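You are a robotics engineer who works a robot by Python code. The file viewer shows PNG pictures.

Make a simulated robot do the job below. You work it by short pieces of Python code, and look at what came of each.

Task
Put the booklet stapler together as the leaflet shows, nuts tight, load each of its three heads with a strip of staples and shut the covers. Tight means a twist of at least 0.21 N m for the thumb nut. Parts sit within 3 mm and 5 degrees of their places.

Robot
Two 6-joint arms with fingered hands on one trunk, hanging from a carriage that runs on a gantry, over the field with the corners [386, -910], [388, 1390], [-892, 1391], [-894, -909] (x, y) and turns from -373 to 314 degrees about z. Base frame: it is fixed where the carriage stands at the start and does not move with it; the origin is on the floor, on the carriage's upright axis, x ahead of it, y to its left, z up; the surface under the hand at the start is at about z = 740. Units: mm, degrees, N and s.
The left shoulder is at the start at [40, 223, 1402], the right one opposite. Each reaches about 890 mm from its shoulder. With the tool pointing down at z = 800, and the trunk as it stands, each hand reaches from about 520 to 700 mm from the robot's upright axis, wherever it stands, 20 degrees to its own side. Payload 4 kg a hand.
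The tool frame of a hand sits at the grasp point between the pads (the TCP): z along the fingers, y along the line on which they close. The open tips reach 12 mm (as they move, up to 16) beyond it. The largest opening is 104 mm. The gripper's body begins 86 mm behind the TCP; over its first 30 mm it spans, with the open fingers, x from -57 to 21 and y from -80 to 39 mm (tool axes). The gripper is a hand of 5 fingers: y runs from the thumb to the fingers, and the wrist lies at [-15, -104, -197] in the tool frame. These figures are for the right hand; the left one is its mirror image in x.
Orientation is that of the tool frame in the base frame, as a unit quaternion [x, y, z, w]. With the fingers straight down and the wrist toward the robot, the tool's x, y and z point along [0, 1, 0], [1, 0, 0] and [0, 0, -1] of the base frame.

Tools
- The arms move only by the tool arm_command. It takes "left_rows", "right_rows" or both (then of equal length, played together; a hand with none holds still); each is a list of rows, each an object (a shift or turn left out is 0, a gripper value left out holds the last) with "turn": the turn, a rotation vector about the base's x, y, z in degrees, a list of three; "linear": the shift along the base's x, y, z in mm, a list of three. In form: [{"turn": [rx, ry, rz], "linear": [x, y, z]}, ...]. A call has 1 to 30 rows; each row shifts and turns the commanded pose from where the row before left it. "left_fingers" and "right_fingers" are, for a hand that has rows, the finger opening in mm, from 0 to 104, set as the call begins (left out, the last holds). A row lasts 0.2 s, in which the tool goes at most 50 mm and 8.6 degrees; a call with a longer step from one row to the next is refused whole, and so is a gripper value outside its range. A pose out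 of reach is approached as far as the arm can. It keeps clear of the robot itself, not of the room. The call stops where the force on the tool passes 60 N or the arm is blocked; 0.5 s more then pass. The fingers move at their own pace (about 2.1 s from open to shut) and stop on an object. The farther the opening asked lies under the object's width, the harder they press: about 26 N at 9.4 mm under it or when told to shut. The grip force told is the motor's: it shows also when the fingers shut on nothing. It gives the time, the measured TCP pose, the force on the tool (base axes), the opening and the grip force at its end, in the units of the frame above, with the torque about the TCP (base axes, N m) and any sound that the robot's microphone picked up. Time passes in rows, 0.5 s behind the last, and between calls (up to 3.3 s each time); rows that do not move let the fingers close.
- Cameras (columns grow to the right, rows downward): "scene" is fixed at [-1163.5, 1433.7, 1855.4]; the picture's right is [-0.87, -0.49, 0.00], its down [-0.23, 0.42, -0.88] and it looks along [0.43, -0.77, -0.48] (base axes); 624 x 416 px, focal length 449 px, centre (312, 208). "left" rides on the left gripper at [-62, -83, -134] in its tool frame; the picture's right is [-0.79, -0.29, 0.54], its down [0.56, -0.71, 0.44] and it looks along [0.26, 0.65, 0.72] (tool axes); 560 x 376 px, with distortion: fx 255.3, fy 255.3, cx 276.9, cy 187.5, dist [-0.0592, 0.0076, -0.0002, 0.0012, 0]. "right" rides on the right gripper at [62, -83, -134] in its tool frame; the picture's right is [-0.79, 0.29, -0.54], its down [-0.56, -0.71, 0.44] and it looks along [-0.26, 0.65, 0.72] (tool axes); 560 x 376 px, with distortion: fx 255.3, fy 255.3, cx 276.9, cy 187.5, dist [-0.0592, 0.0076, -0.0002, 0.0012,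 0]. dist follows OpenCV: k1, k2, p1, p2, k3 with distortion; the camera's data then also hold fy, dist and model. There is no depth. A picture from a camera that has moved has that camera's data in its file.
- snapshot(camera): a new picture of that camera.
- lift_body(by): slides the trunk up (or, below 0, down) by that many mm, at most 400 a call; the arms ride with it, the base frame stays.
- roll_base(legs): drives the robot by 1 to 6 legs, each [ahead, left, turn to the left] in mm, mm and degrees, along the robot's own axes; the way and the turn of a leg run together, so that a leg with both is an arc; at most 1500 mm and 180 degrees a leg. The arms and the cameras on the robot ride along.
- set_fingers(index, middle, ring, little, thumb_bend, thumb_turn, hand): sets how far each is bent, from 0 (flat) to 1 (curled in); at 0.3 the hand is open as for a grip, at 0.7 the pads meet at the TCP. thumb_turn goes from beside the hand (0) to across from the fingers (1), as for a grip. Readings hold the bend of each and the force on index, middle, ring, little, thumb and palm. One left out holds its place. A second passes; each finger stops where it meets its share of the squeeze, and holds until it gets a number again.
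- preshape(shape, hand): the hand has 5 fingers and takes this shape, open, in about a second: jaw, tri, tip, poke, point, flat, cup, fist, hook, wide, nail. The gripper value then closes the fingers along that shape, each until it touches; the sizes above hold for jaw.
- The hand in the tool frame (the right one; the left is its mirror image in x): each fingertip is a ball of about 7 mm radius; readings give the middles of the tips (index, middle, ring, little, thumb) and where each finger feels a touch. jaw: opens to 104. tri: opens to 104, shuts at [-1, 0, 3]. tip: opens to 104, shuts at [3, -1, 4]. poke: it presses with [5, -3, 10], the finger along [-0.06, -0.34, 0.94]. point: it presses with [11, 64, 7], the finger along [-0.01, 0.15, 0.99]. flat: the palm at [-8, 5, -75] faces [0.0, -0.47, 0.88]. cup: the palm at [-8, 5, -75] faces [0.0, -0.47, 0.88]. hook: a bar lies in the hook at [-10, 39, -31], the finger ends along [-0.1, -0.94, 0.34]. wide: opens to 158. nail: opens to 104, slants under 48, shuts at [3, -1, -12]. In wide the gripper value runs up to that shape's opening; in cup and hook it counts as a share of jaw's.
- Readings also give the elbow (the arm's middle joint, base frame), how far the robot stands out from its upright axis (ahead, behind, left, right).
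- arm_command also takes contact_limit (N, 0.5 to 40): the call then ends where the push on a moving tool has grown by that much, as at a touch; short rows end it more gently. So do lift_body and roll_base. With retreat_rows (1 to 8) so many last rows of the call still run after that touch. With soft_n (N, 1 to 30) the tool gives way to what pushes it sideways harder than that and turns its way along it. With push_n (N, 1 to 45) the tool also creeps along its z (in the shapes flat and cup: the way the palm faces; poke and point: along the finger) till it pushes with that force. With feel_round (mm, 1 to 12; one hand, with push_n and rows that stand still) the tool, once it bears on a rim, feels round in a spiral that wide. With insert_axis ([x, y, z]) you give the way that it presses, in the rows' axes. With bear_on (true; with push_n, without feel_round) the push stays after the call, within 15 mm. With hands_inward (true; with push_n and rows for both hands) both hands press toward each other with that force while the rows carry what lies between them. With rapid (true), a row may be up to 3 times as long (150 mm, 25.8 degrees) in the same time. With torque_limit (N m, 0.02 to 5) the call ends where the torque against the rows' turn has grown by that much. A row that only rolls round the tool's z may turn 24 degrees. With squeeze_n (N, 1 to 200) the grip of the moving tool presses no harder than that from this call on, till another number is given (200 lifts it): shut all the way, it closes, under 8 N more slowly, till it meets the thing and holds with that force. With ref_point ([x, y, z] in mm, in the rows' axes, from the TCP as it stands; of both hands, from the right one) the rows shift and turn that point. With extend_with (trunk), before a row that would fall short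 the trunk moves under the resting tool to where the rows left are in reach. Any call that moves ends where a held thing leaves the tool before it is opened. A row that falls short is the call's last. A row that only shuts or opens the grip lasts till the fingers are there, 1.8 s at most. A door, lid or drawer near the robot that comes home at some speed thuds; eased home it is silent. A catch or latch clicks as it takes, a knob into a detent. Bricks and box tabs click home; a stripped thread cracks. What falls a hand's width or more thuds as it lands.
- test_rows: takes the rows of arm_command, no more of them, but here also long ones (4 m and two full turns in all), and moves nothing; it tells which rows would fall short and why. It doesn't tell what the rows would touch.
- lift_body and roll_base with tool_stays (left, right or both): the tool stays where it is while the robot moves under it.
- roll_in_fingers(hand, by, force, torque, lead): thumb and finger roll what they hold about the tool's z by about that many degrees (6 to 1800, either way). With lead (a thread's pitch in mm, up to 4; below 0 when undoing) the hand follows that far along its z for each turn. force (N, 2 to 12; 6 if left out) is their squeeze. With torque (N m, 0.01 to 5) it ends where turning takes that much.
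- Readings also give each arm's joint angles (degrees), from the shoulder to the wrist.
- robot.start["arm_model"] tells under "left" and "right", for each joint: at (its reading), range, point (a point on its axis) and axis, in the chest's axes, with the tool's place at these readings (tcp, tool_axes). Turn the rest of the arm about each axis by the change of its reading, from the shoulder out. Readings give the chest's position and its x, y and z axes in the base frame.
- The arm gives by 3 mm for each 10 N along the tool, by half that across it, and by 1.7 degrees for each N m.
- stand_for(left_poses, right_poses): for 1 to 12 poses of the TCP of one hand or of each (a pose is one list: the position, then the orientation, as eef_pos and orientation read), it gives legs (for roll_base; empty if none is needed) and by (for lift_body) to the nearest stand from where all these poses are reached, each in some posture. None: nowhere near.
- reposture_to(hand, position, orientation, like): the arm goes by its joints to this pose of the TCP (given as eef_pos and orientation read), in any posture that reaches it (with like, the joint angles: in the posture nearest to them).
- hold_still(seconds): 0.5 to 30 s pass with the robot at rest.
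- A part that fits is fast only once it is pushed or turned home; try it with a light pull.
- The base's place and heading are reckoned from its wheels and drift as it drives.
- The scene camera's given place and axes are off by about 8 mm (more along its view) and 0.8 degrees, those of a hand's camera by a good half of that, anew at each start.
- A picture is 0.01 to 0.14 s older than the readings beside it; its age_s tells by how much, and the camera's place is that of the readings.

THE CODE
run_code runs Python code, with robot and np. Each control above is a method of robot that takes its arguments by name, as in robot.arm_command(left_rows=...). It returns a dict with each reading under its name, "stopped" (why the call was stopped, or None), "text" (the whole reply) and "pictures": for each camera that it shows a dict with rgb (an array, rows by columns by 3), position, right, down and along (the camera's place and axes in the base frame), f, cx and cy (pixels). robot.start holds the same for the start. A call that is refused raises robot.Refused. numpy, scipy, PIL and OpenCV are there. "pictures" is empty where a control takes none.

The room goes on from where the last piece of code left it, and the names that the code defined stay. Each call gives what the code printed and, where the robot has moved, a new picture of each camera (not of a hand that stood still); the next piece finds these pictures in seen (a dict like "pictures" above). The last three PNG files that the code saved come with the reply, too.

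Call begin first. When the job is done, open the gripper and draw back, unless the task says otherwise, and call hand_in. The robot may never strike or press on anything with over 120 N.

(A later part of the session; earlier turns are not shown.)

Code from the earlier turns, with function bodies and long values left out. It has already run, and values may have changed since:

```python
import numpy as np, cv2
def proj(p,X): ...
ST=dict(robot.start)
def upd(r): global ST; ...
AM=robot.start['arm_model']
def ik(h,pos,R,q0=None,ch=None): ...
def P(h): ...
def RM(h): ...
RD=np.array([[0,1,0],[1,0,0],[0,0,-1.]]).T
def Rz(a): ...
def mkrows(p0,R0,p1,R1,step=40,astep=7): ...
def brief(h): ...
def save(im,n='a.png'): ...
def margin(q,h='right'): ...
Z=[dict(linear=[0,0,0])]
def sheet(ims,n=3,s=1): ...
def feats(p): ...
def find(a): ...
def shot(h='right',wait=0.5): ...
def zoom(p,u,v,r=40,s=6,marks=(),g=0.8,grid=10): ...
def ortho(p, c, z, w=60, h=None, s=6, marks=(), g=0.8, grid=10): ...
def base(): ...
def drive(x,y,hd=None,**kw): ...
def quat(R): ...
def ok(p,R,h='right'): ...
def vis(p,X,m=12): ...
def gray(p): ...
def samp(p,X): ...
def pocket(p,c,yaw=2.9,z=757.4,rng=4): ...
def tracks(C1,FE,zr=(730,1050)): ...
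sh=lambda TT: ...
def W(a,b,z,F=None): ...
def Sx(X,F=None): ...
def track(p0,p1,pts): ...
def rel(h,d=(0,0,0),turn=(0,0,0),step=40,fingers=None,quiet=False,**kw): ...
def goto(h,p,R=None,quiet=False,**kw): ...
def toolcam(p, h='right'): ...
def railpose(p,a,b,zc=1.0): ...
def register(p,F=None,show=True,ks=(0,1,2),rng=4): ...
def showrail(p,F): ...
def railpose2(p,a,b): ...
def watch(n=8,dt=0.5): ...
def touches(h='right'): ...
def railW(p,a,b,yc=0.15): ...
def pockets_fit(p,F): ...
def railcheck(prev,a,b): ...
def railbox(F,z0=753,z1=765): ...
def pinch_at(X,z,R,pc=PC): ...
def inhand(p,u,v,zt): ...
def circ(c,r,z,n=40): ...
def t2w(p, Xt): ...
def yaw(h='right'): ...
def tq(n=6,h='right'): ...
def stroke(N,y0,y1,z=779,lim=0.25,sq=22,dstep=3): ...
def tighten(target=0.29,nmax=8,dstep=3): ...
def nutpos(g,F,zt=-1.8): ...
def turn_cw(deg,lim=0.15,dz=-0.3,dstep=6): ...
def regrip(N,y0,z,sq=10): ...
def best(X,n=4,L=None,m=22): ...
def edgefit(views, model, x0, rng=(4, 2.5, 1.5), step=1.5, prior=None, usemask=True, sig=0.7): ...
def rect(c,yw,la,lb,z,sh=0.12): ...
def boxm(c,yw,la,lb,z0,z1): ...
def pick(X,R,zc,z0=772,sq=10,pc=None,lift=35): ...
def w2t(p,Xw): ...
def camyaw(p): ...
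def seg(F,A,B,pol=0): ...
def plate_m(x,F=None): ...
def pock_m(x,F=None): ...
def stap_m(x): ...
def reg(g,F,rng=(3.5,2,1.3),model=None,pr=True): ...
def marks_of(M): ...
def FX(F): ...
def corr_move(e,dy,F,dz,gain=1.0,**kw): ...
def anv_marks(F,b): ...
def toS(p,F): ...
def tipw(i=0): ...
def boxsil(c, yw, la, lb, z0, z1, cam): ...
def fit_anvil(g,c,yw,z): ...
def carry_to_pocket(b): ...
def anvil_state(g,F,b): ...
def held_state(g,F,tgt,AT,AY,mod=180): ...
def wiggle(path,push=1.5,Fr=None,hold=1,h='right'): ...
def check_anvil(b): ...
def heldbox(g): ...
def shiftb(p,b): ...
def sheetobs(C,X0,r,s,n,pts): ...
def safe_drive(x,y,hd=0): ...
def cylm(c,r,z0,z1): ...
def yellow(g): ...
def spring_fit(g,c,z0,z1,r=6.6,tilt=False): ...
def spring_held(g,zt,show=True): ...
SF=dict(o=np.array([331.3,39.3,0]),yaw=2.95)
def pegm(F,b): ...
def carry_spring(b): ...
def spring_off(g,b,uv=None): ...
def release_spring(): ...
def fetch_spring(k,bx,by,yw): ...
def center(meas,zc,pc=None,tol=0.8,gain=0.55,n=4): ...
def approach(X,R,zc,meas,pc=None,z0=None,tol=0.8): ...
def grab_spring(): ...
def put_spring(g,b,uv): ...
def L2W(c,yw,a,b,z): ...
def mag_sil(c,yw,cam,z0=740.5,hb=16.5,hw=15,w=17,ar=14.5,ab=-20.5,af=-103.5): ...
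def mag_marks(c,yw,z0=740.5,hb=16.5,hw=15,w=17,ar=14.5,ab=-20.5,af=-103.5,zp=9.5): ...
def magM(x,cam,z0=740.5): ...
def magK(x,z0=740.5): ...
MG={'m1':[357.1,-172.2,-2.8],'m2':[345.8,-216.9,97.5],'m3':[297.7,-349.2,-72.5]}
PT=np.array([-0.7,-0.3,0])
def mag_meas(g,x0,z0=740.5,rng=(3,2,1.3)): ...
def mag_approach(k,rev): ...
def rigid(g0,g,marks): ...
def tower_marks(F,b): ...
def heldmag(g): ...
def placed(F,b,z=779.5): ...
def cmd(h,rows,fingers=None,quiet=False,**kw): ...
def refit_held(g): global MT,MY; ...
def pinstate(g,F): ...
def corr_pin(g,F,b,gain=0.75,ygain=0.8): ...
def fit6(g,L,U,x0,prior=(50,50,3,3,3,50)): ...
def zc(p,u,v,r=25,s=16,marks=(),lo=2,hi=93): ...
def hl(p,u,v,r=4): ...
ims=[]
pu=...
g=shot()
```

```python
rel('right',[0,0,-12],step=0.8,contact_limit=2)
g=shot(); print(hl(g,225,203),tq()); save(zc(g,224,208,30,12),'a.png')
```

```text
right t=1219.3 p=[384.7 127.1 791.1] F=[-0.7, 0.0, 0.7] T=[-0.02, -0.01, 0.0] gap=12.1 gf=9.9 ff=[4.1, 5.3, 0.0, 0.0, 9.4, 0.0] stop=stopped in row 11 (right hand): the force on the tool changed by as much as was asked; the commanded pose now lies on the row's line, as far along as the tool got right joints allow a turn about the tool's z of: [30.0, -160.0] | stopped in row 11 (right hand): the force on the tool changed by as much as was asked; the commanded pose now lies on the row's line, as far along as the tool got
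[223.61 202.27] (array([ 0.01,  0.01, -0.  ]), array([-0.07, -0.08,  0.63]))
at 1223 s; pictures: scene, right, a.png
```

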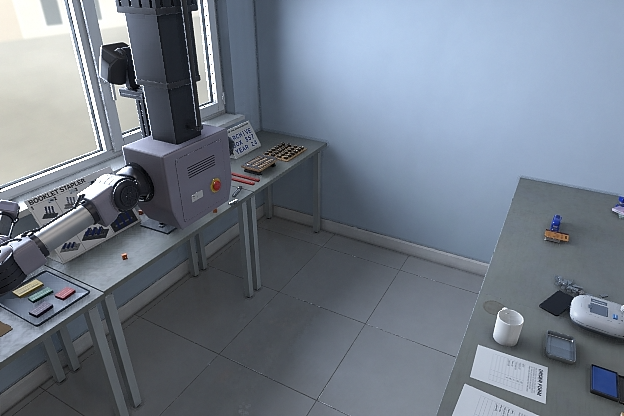

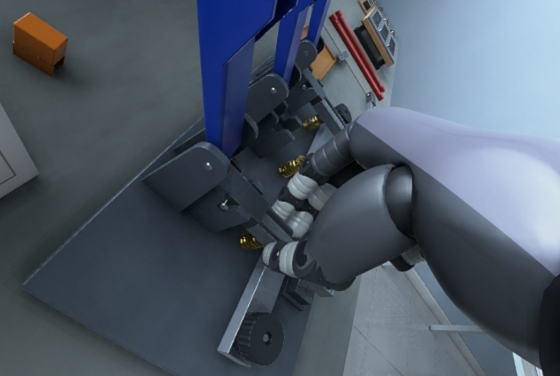

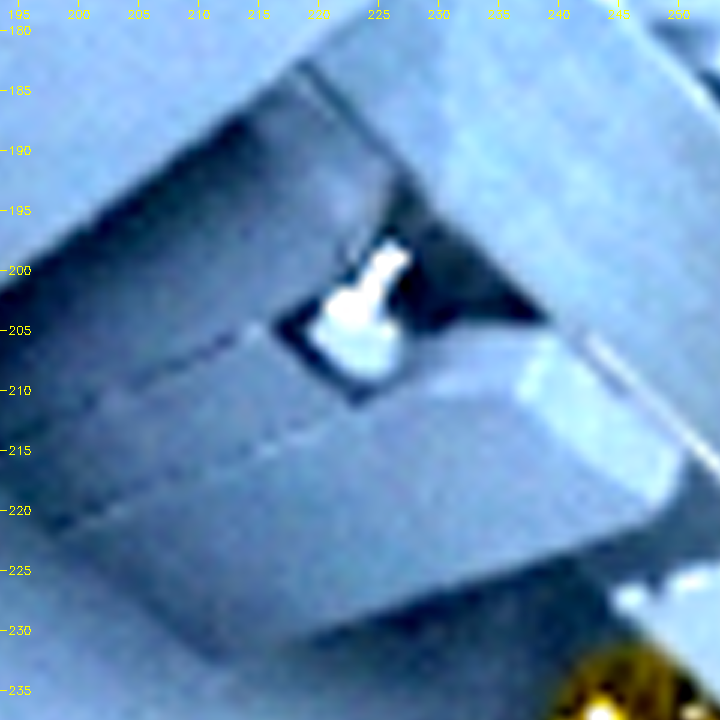

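```python
r=cmd('right',Z*10,push_n=4,insert_axis=[0,0,-1])
print(r['text'][-700:])
g=shot(); print(hl(g,225,203)); save(zc(g,224,208,30,12),'a.png')
```

```text
right t=1225.1 p=[385.8 126.2 789.7] F=[-2.2, 0.7, 5.1] T=[0.04, 0.03, 0.02] gap=12.7 gf=9.1 ff=[3.8, 5.0, 0.0, 0.1, 9.8, 0.1] stop=None right joints allow a turn about the tool's z of: [30.0, -160.0] | heard: snap
.66, 0.66, 1.0, 1.0, 0.64, 1.0]
right_finger forces: [3.8, 5.0, 0.0, 0.1, 9.8, 0.1]
right_fingertips: [[7.1, 12.9, 3.8], [-10.1, 11.8, 4.3], [-26.8, -5.4, -65.9], [-43.4, -7.1, -70.6], [-0.2, -15.4, 2.6]]
right_touch: [[7.4, 8.6, 3.7], [-10.3, 6.5, 4.0], -, -, [0.0, -9.6, 3.1]]
right_joint angles: [31.1, -1.7, 0.0, 54.9, -38.9, -93.3, 80.2]
right_elbow: [89.8, 276.2, 1003.3]
right joints allow a turn about the tool's z of: [30.0, -160.0]
trunk travel left (down, up): [-453.0, 347.0]
robot x, y, heading: [-150.4, 487.6, -0.1]
stands out: [638.0, 94.0, 636.0, 415.0]
chest position: [-151.2, 489.8, 1280.0]
chest axes: [[1.0, -0.0028, 0.0], [0.0028, 1.0, -0.0002], [0.0, 0.0002, 1.0]]
heard: snap
[223.7  204.29]
at 1226 s; pictures: scene, a.png
```

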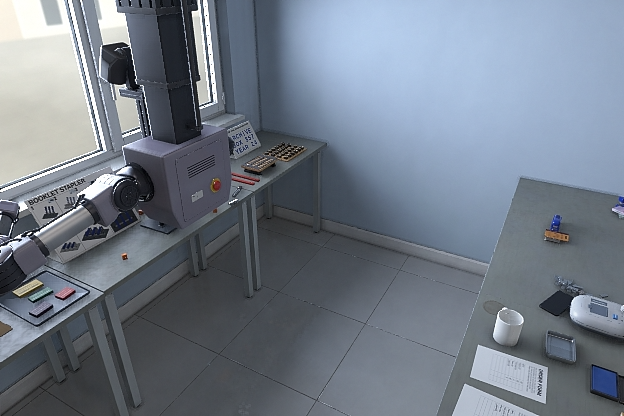

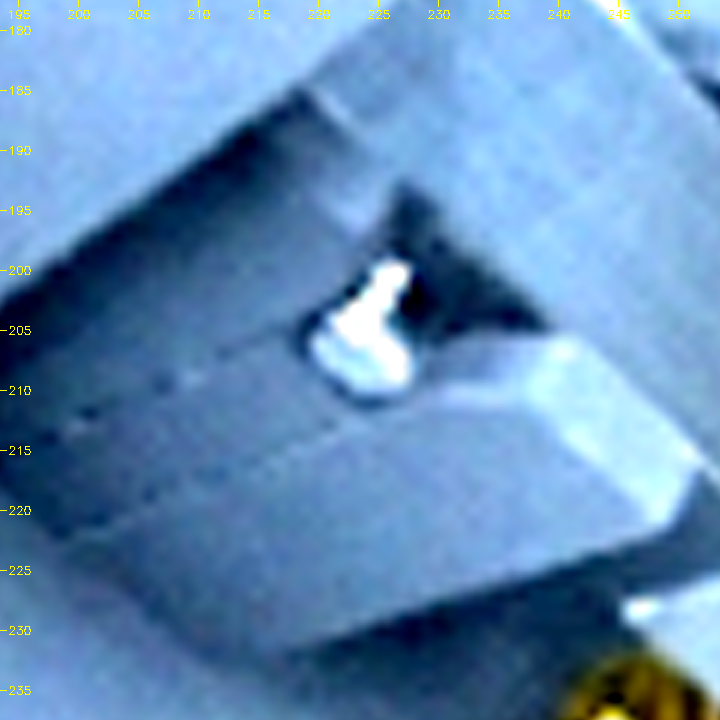

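```python
rel('right',[0,0,1.2],quiet=True)
cmd('right',Z*3,fingers=30)
rel('right',[-5,0,28],step=5)
g=shot(); CH=[g]
goto('right',[345,124,835],Rz(-87)@RD,step=10)
g=shot(); CH.append(g)
save(zoom(CH[0],240,220,90,5,g=0.6),'a.png'); save(zoom(g,210,200,90,5,g=0.6),'b.png')
```

```text
right t=1227.7 p=[386.8 126.6 790.1] F=[0.5, 0.1, -0.1] T=[0.01, -0.01, -0.02] gap=30.0 gf=0.0 ff=[0.0, 0.0, 0.0, 0.0, 0.1, 0.1] stop=None right joints allow a turn about the tool's z of: [30.0, -160.0]
right t=1229.5 p=[379.7 123.8 816.5] F=[0.3, 0.1, 0.4] T=[0.0, -0.04, 0.01] gap=30.0 gf=0.0 ff=[0.0, 0.1, 0.0, 0.0, 0.0, 0.0] stop=None right joints allow a turn about the tool's z of: [40.0, -170.0]
right t=1232.0 p=[345.2 125.2 834.9] F=[0.4, 0.7, -0.4] T=[-0.01, 0.01, 0.02] gap=30.0 gf=0.1 ff=[0.0, 0.1, 0.0, 0.0, 0.0, 0.0] stop=None err [ 0.2  1.2 -0.1] [ 0.46 -0.1   0.32] []
at 1233 s; pictures: scene, right, a.png, b.png
```

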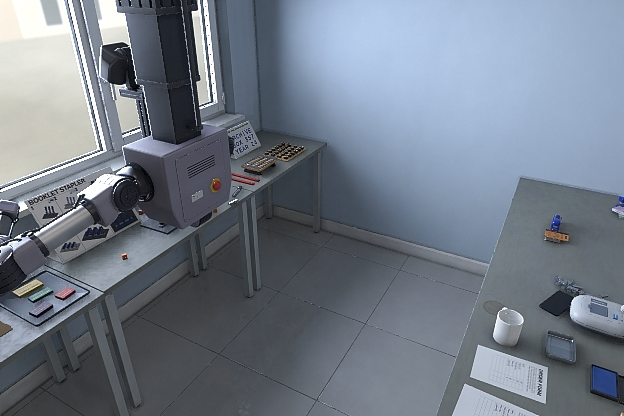

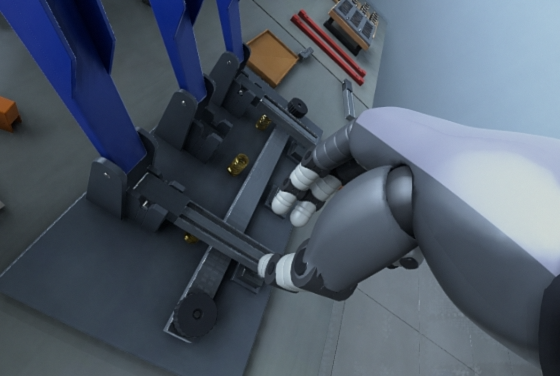

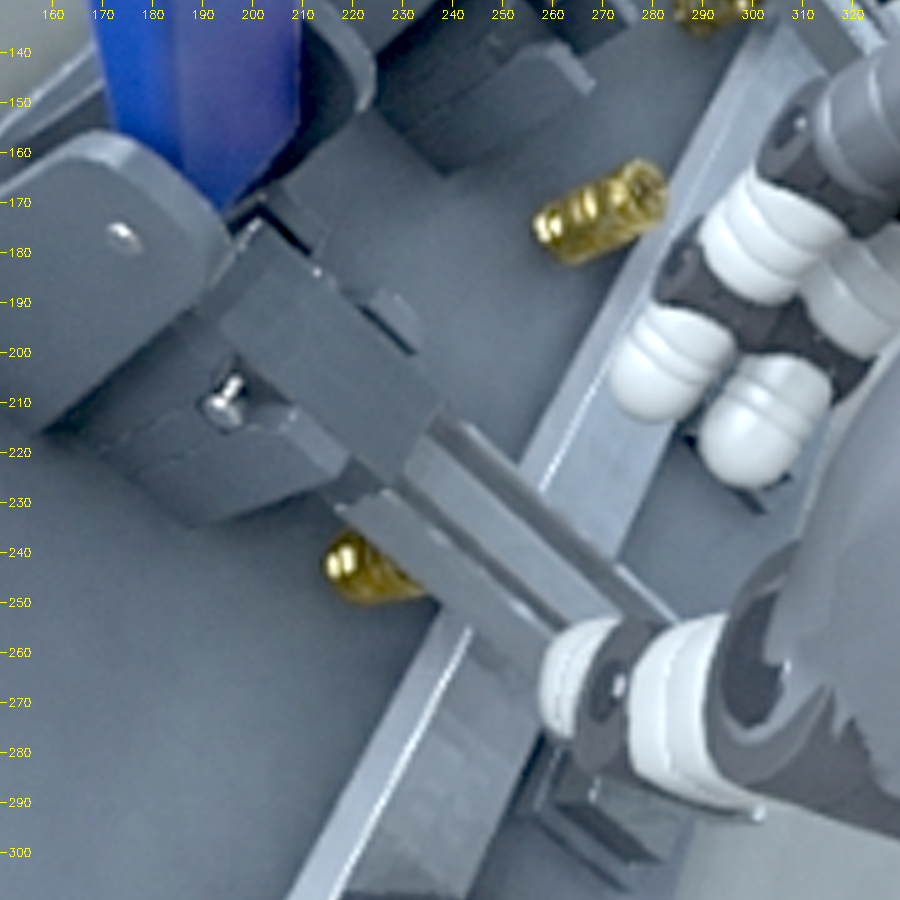

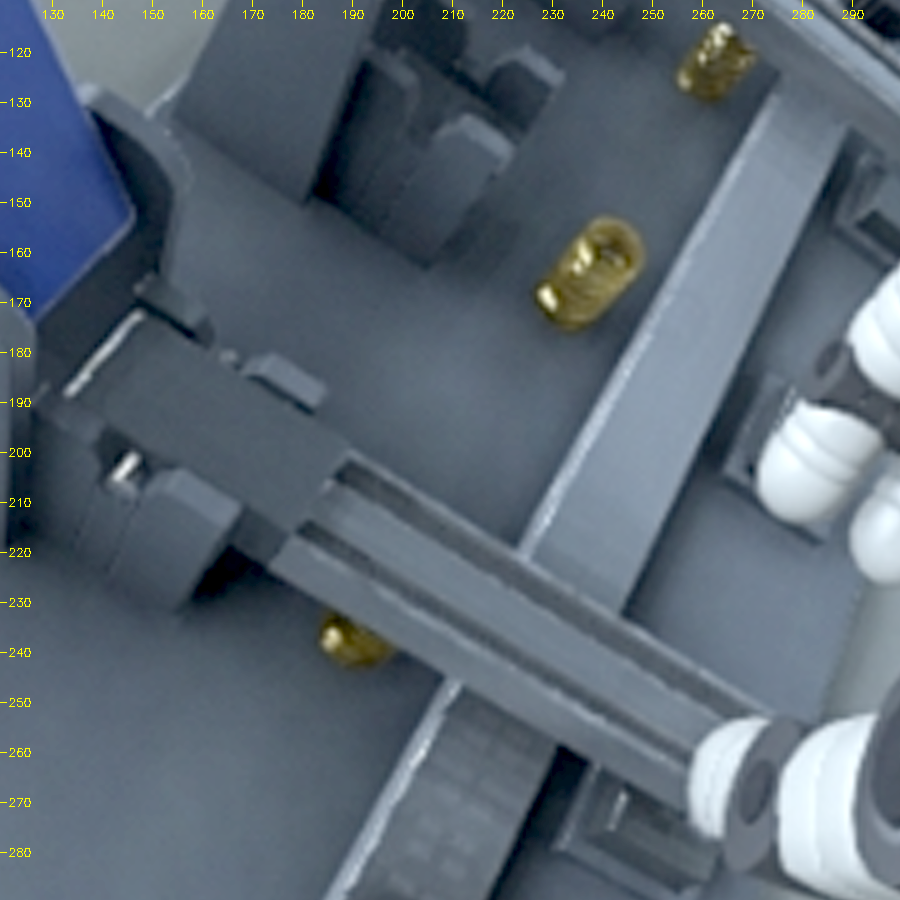

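```python
X=L2W(MG['m3'],MG['m3'][2],-44,0,754); print(X, np.array(AM['right']['range']).round().tolist())
R=Rz(-162.4)@RD
for bx in(-150,-200,-260):
  for by in(60,120,180,240):
    q,e=ik('right',X,R,q0=[30,10,0,60,-30,-90,120],ch=(np.array([bx,by,1280.]),np.eye(3))); print(bx,by,q.round(),round(e,1),round(margin(q),1))
```

```text
[ 284.31 -307.45  754.  ] [[-66.0, 170.0], [-23.0, 147.0], [0.0, 0.0], [2.0, 144.0], [-164.0, 164.0], [-115.0, 115.0], [-172.0, 172.0]]
-150 60 [  31.    4.    0.   50.  -11. -115.  158.] 20.7 -5.0
-150 120 [  31.   10.    0.   50.   -7. -115.  153.] 7.1 -5.0
-150 180 [  33.   16.    0.   44.   -5. -111.  149.] 0.0 -1.3
-150 240 [  42.   20.    0.   25.   -6. -100.  145.] 0.0 9.7
-200 60 [  41.    4.    0.   36.  -10. -111.  159.] 0.0 -1.2
-200 120 [  46.    9.    0.   25.   -9. -105.  155.] 0.0 5.4
-200 180 [ 53.  14.   0.   9. -10. -94. 151.] 8.5 -6.2
-200 240 [ 53.  19.   0.   9. -10. -91. 146.] 26.3 -6.0
-260 60 [ 56.   3.   0.   8. -11. -97. 161.] 26.5 -6.5
-260 120 [ 56.   8.   0.   9. -11. -95. 156.] 35.4 -6.5
-260 180 [ 56.  13.   0.   9. -11. -92. 152.] 48.3 -6.4
-260 240 [ 55.  17.   0.   9. -11. -89. 148.] 64.9 -6.3
at 1233 s; pictures: none, as the robot has not moved
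```

```python
safe_drive(-170,190)
for z in(754,800,835): print(ik('right',[X[0],X[1],z],R,q0=[30,10,0,60,-30,-90,120]))
r=robot.test_rows(right_rows=mkrows(P('right'),RM('right'),np.array([X[0],X[1],810]),R,40,7)); print(r['text'])
```

```text
base [-168.9   192.8    -0.17] R [ 326.5 -172.7  836.1] L [ 295.8  612.6 1053. ] None 
(array([  41.85,   15.77,    0.  ,   29.05,   -7.02, -104.09,  148.42]), np.float64(3.2803401784864865e-13))
(array([  38.31,   17.04,    0.  ,   43.39,   -6.13, -115.  ,  146.6 ]), np.float64(3.2693415004039905))
(array([  43.9 ,   17.37,    0.  ,   37.18,   -8.06, -115.  ,  145.  ]), np.float64(24.161810721484517))
right hand would fall short: row 8, 9, 10, 11 (row 8: joint 5 at its end (1 is at the shoulder); short by 12.0 mm and 7.0 degrees; the last pose is in reach with the trunk moved by 50.0 mm; with extend_with the robot looks for a place from which the rows are in reach)
right fingertips at the last pose, as now bent (base frame): [[266.0, -320.0, 805.0], [261.0, -304.0, 805.0], [284.0, -280.0, 864.0], [282.0, -264.0, 871.0], [307.0, -300.0, 806.0]]
at 1235 s; pictures: scene, right, left
```

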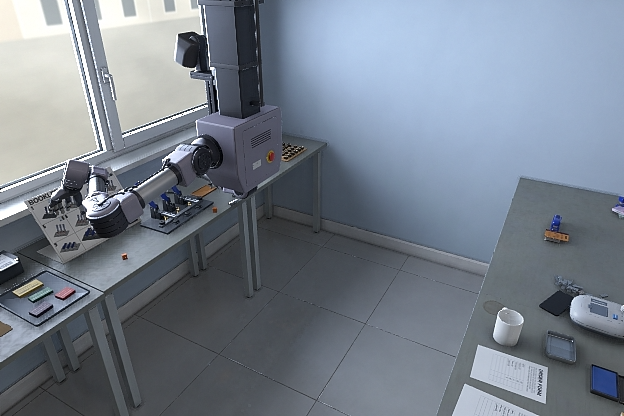

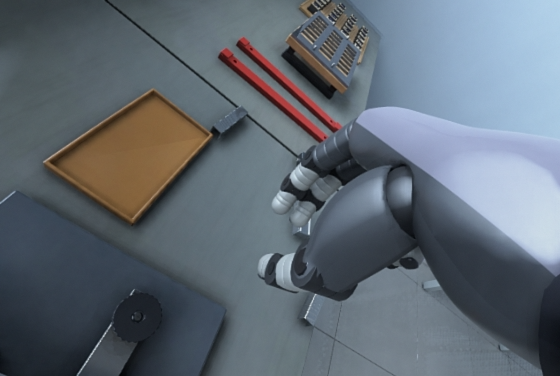

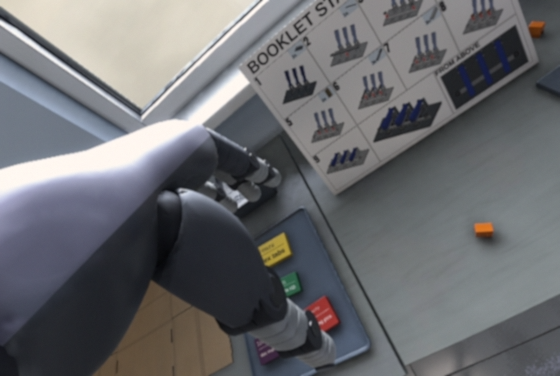

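```python
for tz in(1320,1360,1400):
 for bx,by in((-169,192),(-130,192),(-100,150),(-60,130),(-30,100)):
    o=[ik('right',[X[0],X[1],z],R,q0=[30,10,0,60,-30,-90,120],ch=(np.array([bx,by,tz*1.]),np.eye(3))) for z in(752,800)]
    print(tz,bx,by,[(q.round().tolist(),round(e,1),round(margin(q))) for q,e in o])
```

```text
1320 -169 192 [([48.0, 15.0, 0.0, 9.0, -9.0, -90.0, 151.0], np.float64(9.9), -6), ([41.0, 16.0, 0.0, 33.0, -7.0, -106.0, 148.0], np.float64(0.0), 4)]
1320 -130 192 [([33.0, 16.0, 0.0, 36.0, -4.0, -103.0, 150.0], np.float64(0.0), 7), ([29.0, 18.0, 0.0, 52.0, -3.0, -115.0, 149.0], np.float64(0.0), -5)]
1320 -100 150 [([21.0, 14.0, 0.0, 57.0, -3.0, -112.0, 153.0], np.float64(0.0), -2), ([23.0, 15.0, 0.0, 59.0, -4.0, -115.0, 152.0], np.float64(29.2), -5)]
1320 -60 130 [([13.0, 13.0, 0.0, 68.0, -2.0, -115.0, 155.0], np.float64(10.4), -5), ([12.0, 14.0, 0.0, 71.0, -3.0, -115.0, 154.0], np.float64(50.3), -5)]
1320 -30 100 [([6.0, 10.0, 0.0, 76.0, -4.0, -115.0, 157.0], np.float64(24.3), -5), ([3.0, 11.0, 0.0, 83.0, -6.0, -115.0, 156.0], np.float64(63.3), -5)]
1360 -169 192 [([45.0, 14.0, 0.0, 9.0, -8.0, -85.0, 152.0], np.float64(28.6), -6), ([49.0, 15.0, 0.0, 9.0, -9.0, -90.0, 151.0], np.float64(6.3), -6)]
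1360 -130 192 [([43.0, 15.0, 0.0, 9.0, -7.0, -85.0, 152.0], np.float64(5.7), -6), ([32.0, 17.0, 0.0, 40.0, -4.0, -105.0, 149.0], np.float64(0.0), 5)]
1360 -100 150 [([25.0, 13.0, 0.0, 43.0, -4.0, -103.0, 154.0], np.float64(0.0), 7), ([21.0, 14.0, 0.0, 59.0, -3.0, -114.0, 153.0], np.float64(0.0), -4)]
1360 -60 130 [([14.0, 12.0, 0.0, 60.0, -3.0, -109.0, 156.0], np.float64(0.0), 1), ([13.0, 13.0, 0.0, 69.0, -3.0, -115.0, 155.0], np.float64(17.1), -5)]
1360 -30 100 [([8.0, 9.0, 0.0, 70.0, -4.0, -113.0, 158.0], np.float64(0.0), -3), ([6.0, 10.0, 0.0, 77.0, -5.0, -115.0, 157.0], np.float64(31.0), -5)]
1400 -169 192 [([42.0, 14.0, 0.0, 9.0, -8.0, -80.0, 153.0], np.float64(48.9), -6), ([46.0, 14.0, 0.0, 9.0, -8.0, -86.0, 152.0], np.float64(24.8), -6)]
1400 -130 192 [([40.0, 14.0, 0.0, 9.0, -7.0, -81.0, 153.0], np.float64(26.6), -6), ([44.0, 15.0, 0.0, 9.0, -7.0, -86.0, 151.0], np.float64(1.7), -6)]
1400 -100 150 [([36.0, 11.0, 0.0, 16.0, -7.0, -86.0, 155.0], np.float64(0.0), 1), ([24.0, 13.0, 0.0, 47.0, -4.0, -105.0, 154.0], np.float64(0.0), 5)]
1400 -60 130 [([18.0, 11.0, 0.0, 46.0, -4.0, -99.0, 156.0], np.float64(0.0), 11), ([14.0, 12.0, 0.0, 62.0, -3.0, -111.0, 156.0], np.float64(0.0), -1)]
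1400 -30 100 [([10.0, 8.0, 0.0, 59.0, -5.0, -104.0, 159.0], np.float64(0.0), 6), ([7.0, 10.0, 0.0, 72.0, -4.0, -114.0, 158.0], np.float64(0.0), -4)]
at 1235 s; pictures: none, as the robot has not moved
```

```python
upd(robot.lift_body(by=15))
goto('right',[300,-250,800],Rz(-120)@RD,step=25)
goto('right',pinch_at(X,785,R,PT),R,step=20)
g=shot(); o=mag_meas(g,MG['m3']); print(o, ST['right_joint angles'])
save(zoom(g,260,225,90,5,marks=magK(o[0]),g=0.7),'a.png')
```

```text
right t=1237.8 p=[ 298.1 -250.6  800.5] F=[0.7, 0.0, -0.2] T=[0.02, 0.01, 0.02] gap=30.0 gf=0.1 ff=[0.1, 0.1, 0.1, 0.0, 0.1, 0.0] stop=None err [-1.9 -0.6  0.5] [-0.17 -0.19 -0.13] []
right t=1240.7 p=[ 286.  -309.4  784.7] F=[0.7, 0.0, 0.3] T=[-0.01, -0.01, -0.02] gap=30.0 gf=0.2 ff=[0.0, 0.0, 0.1, 0.0, 0.1, 0.0] stop=None err [ 1.77 -1.2  -0.3 ] [ 0.14  0.18 -0.19] []
(array([ 298.95, -348.88,  -72.89]), 0.21, 34) [41.0, 16.2, 0.0, 33.5, -6.7, -108.1, 147.8]
at 1241 s; pictures: scene, right, left, a.png
```

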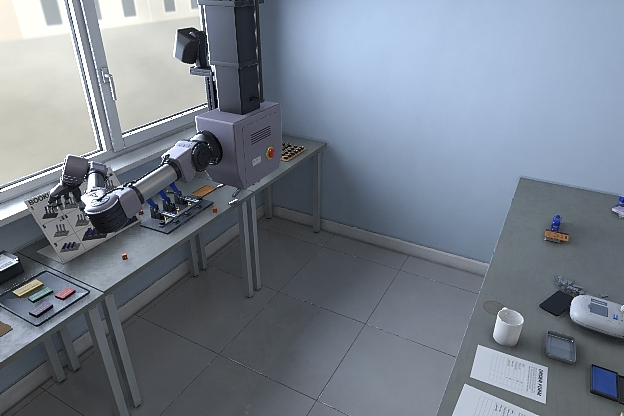

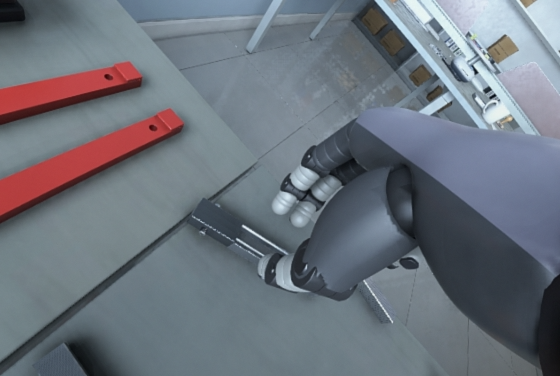

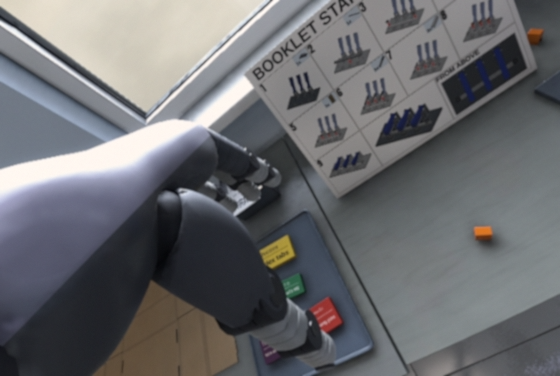

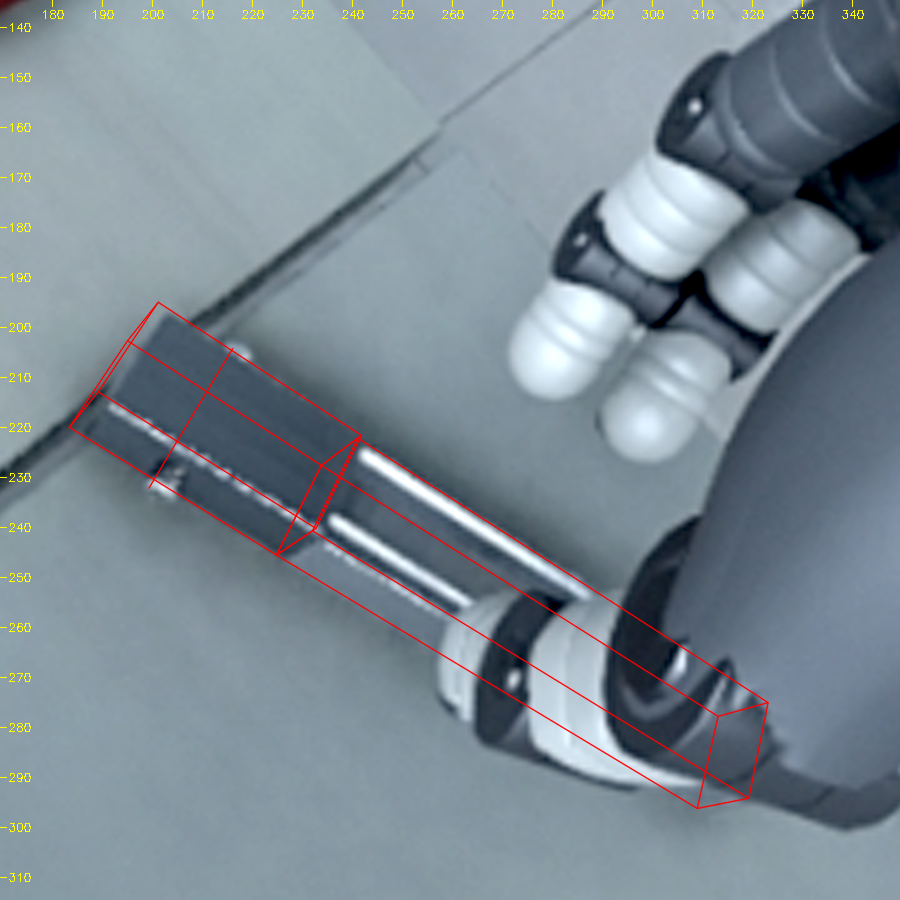

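```python
x3=o[0].copy(); x3[:2]=L2W(x3,x3[2],-1.8,0,0)[:2]; MG['m3']=x3; R=Rz(x3[2]-90)@RD
def meas(g):
    o=mag_meas(g,MG['m3']); print(o); return L2W(o[0],o[0][2],-44,0,750)
g,c=approach(L2W(x3,x3[2],-44,0,0),R,753.6,meas,PT)
print(brief('right'))
save(zoom(g,270,225,90,5,marks=magK(mag_meas(g,MG['m3'])[0]),g=0.7))
```

```text
(array([ 297.51, -347.2 ,  -71.85]), 0.17, 29)
off [-2.5  -1.22 -1.56]
(array([ 299.66, -348.18,  -72.58]), 0.21, 22)
off [ 0.85 -0.72  0.9 ]
(array([ 299.16, -347.36,  -71.45]), 0.27, 23)
off [-0.95  0.73  0.22]
(array([ 299.24, -347.83,  -71.62]), 0.27, 26)
off [-0.04 -0.14  0.24]
right t=1248.2 p=[ 284.2 -308.   753.9] F=[-0.1, -0.3, 0.1] T=[0.01, -0.02, 0.03] gap=30.0 gf=0.1 ff=[0.0, 0.0, 0.0, 0.1, 0.1, 0.0] stop=None
at 1248 s; pictures: scene, right, a.png
```

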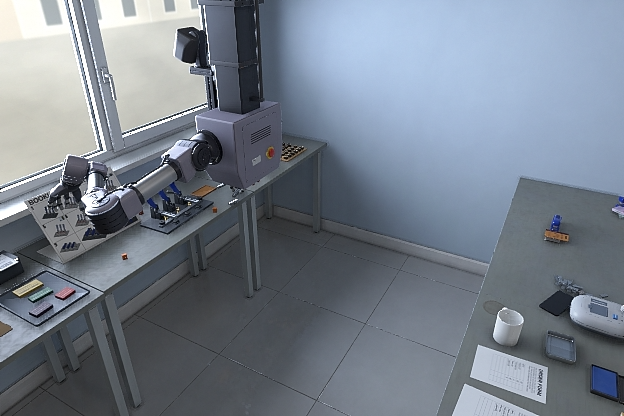

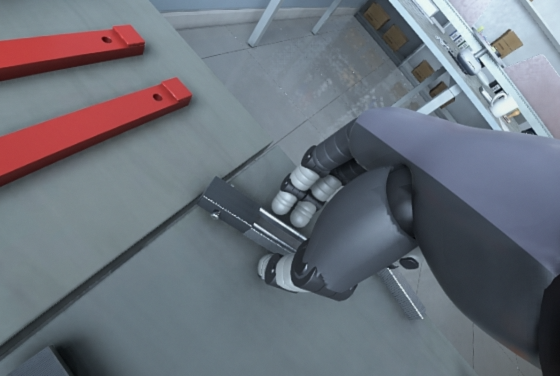

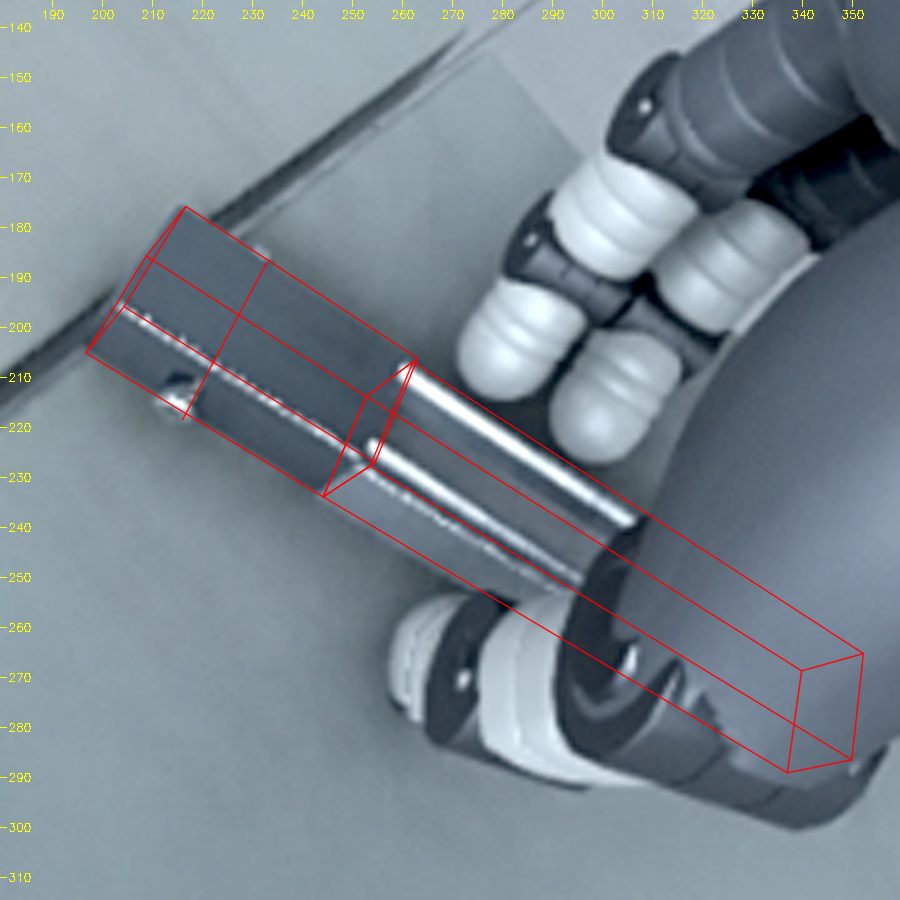

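```python
cmd('right',Z*8,fingers=0,squeeze_n=9)
cmd('right',Z*4)
gA=shot(); oA=mag_meas(gA,MG['m3']); print(oA)
MT=w2t(gA,np.r_[oA[0][:2],740.5]); MY=oA[0][2]-camyaw(gA); print(MT,MY)
rel('right',[0,0,28],step=5)
g=shot(); print(touches())
save(zoom(gA,270,235,90,5,marks=heldmag(gA),g=0.7),'a.png'); save(zoom(g,270,235,90,5,marks=heldmag(g),g=0.7),'b.png')
```

```text
right t=1250.6 p=[ 284.2 -308.2  754.3] F=[-0.1, 0.2, 0.0] T=[0.0, 0.01, -0.01] gap=12.6 gf=9.1 ff=[3.5, 5.4, 0.0, 0.1, 8.8, 0.0] stop=None right joints allow a turn about the tool's z of: [0.0, -240.0]
right t=1251.5 p=[ 284.2 -308.2  754.3] F=[-0.7, -1.0, -0.2] T=[0.03, 0.04, -0.01] gap=12.6 gf=9.3 ff=[3.5, 5.4, 0.0, 0.0, 9.0, 0.1] stop=None right joints allow a turn about the tool's z of: [0.0, -240.0]
(array([ 297.93, -348.36,  -73.23]), 0.16, 24)
[43.48  0.1  12.47] 89.60419817754745
right t=1253.5 p=[ 284.2 -306.4  780.7] F=[1.0, -0.4, -0.4] T=[0.02, -0.05, 0.0] gap=13.1 gf=8.7 ff=[3.2, 5.5, 0.0, 0.0, 8.6, 0.1] stop=None right joints allow a turn about the tool's z of: [10.0, -260.0]
[array([6.7, 7.9, 4.4]), array([-10.2,   7.5,   4. ]), array([-0.3, -9.3,  2.9])]
at 1254 s; pictures: scene, right, a.png, b.png
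```

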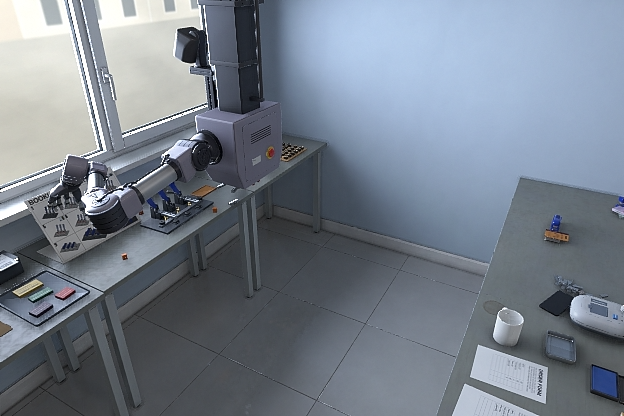

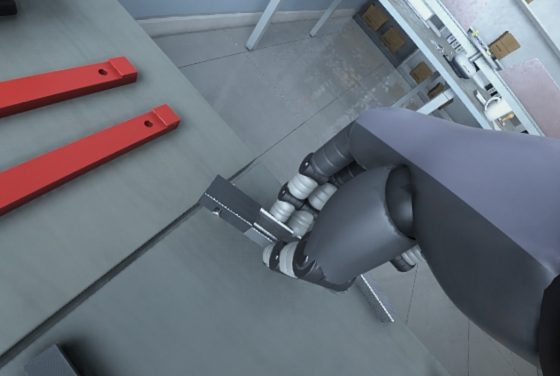

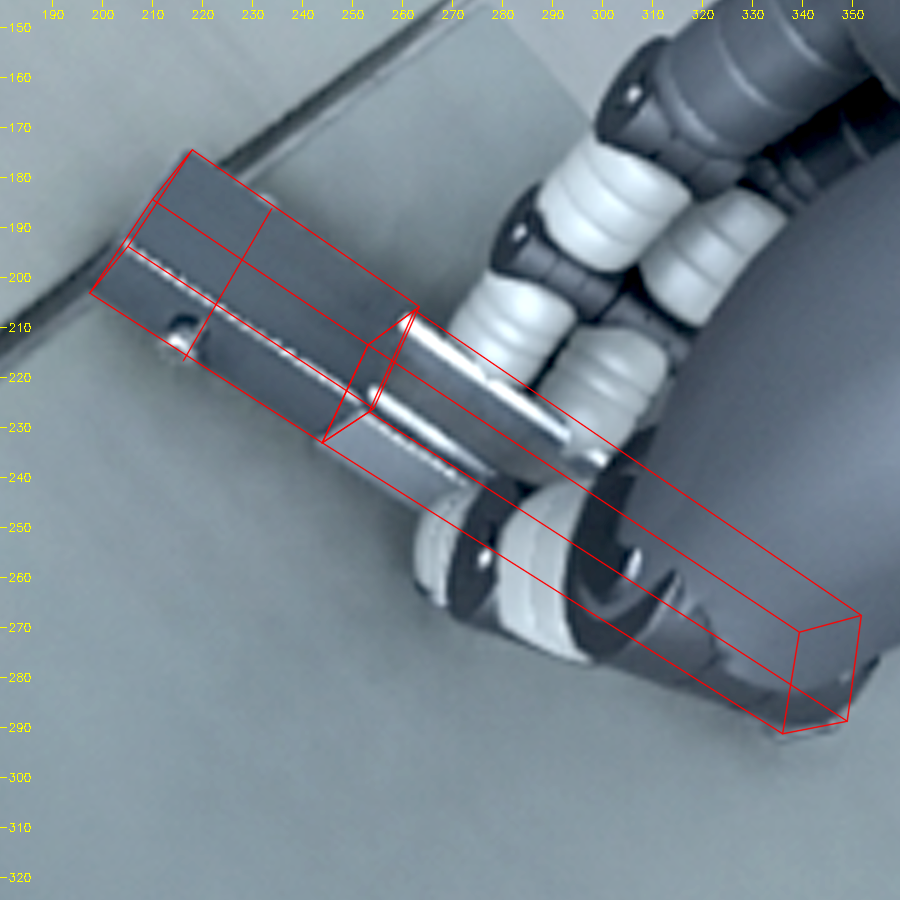

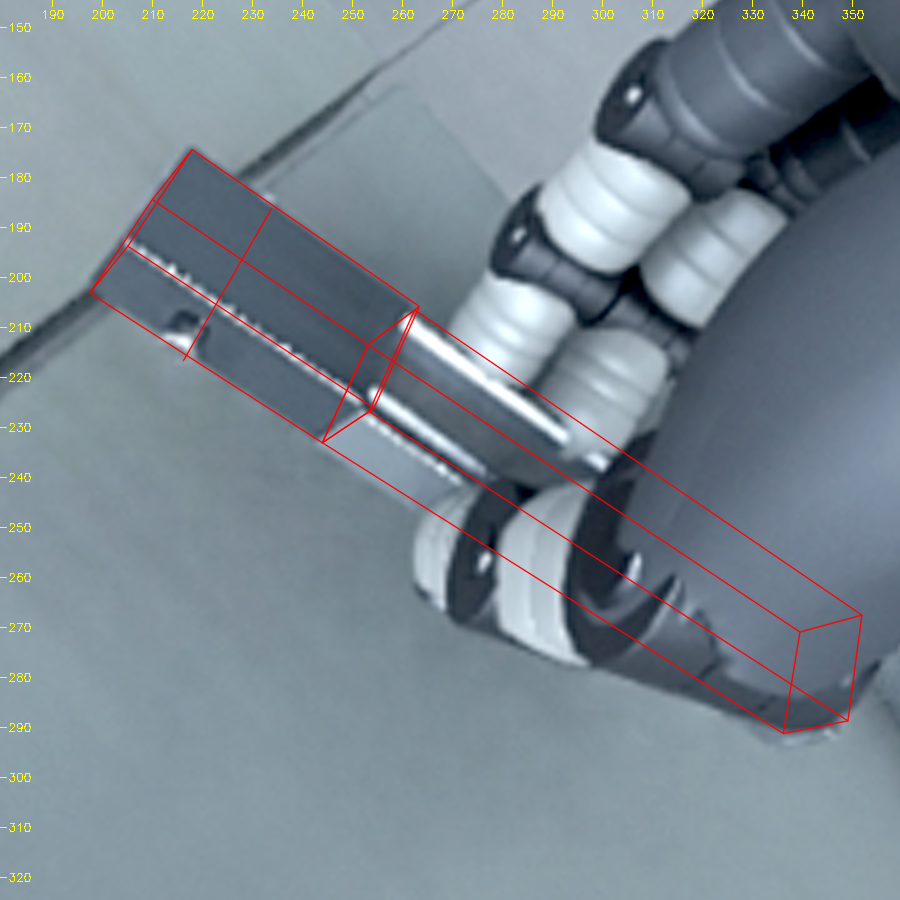

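```python
goto('right',[295,-270,795],Rz(-125)@RD,step=15,quiet=True)
goto('right',[320,-180,838],Rz(-86.7)@RD,step=15)
upd(robot.lift_body(by=-15)); rel('right',[0,0,15],step=8,quiet=True)
drive(-151,405,0)
g=shot(); print(Sx(t2w(g,MT),SF))
save(zoom(g,220,200,90,5,marks=heldmag(g)+tower_marks(SF,0),g=0.7),'a.png')
```

```text
right t=1259.1 p=[ 319.6 -181.9  838. ] F=[0.4, -0.6, -0.3] T=[0.02, 0.01, 0.02] gap=12.6 gf=9.0 ff=[3.2, 5.5, 0.0, 0.1, 8.8, 0.0] stop=None err [-0.4 -1.9  0. ] [0.22 0.24 0.02] []
base [-151.4   402.1    -0.06] R [339.1  31.4 837.9] L [ 313.   824.5 1052.9] None 
[ 49.57  -7.22 826.04]
at 1263 s; pictures: scene, right, left, a.png
```

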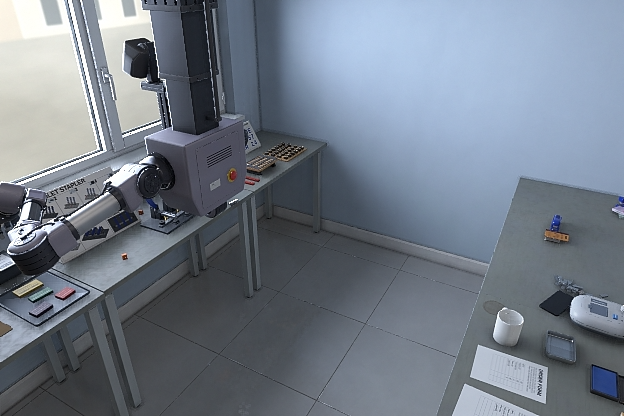

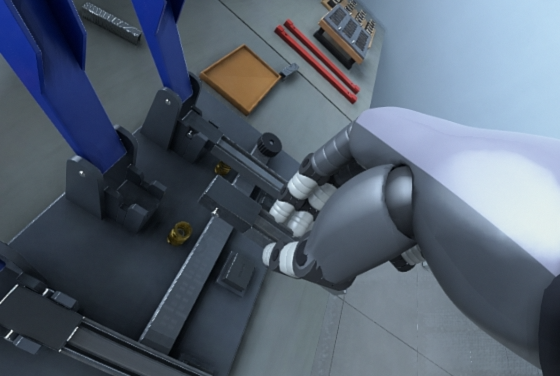

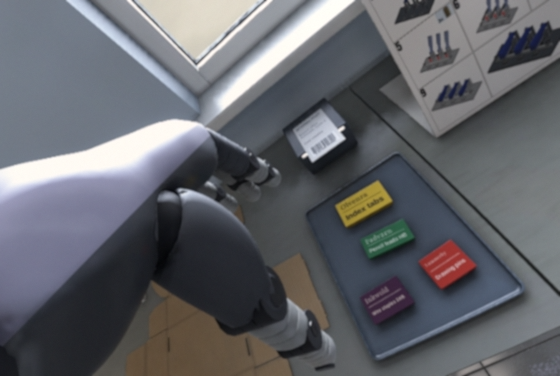

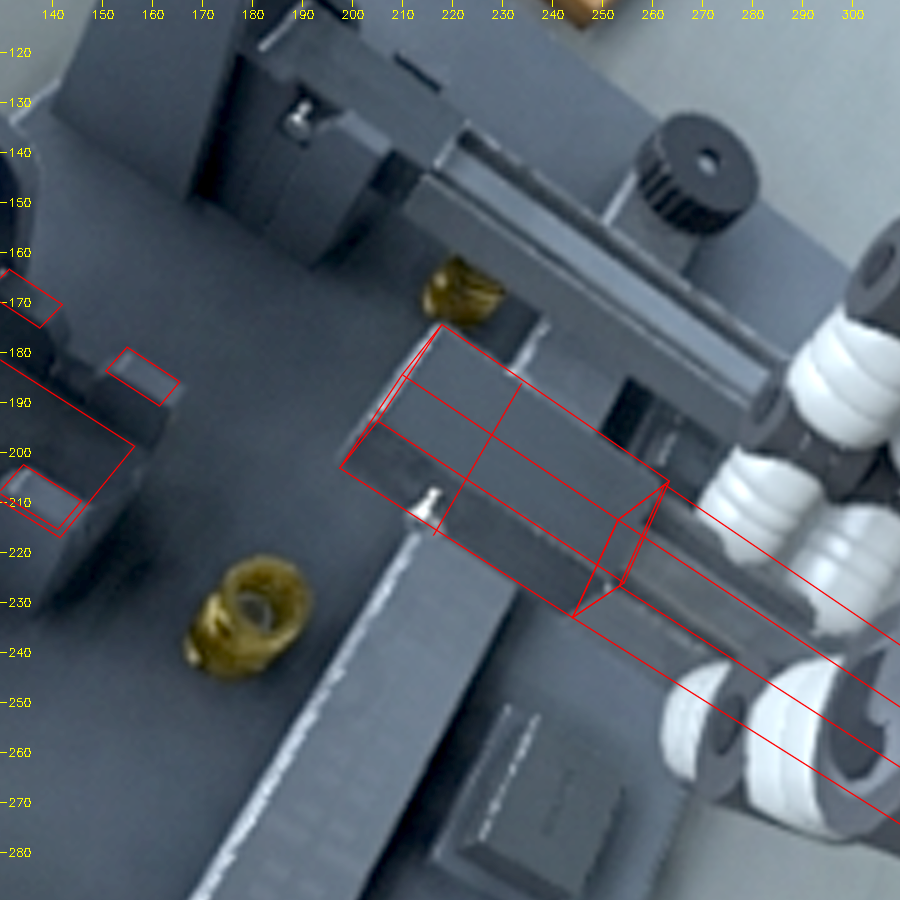

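```python
def pin_to(F,a,b,z,R=None,step=10):
    R=RM('right') if R is None else R
    return goto('right',W(a,b,z,F)-R@MT,R,step=step)
R=Rz(2.95-MY)@RD
pin_to(SF,68,0,799,R)
g=shot(); print(Sx(t2w(g,MT),SF),MY+camyaw(g))
u,v=proj(g,W(101,0,790,SF)); save(zc(g,u+15,v+15,55,8,marks=tower_marks(SF,0)+heldmag(g)),'a.png'); save(zc(g,u+15,v+15,55,8),'b.png')
```

```text
right t=1266.3 p=[354.8  40.  810.5] F=[0.3, 0.3, -0.3] T=[0.0, -0.01, 0.0] gap=12.1 gf=9.6 ff=[3.3, 5.8, 0.1, 0.1, 9.1, 0.0] stop=None err [-1.   -0.36 -0.97] [-0.01  0.23 -0.25] []
[ 66.89   0.03 797.07] 2.8263342232954756
at 1267 s; pictures: scene, right, a.png, b.png
```

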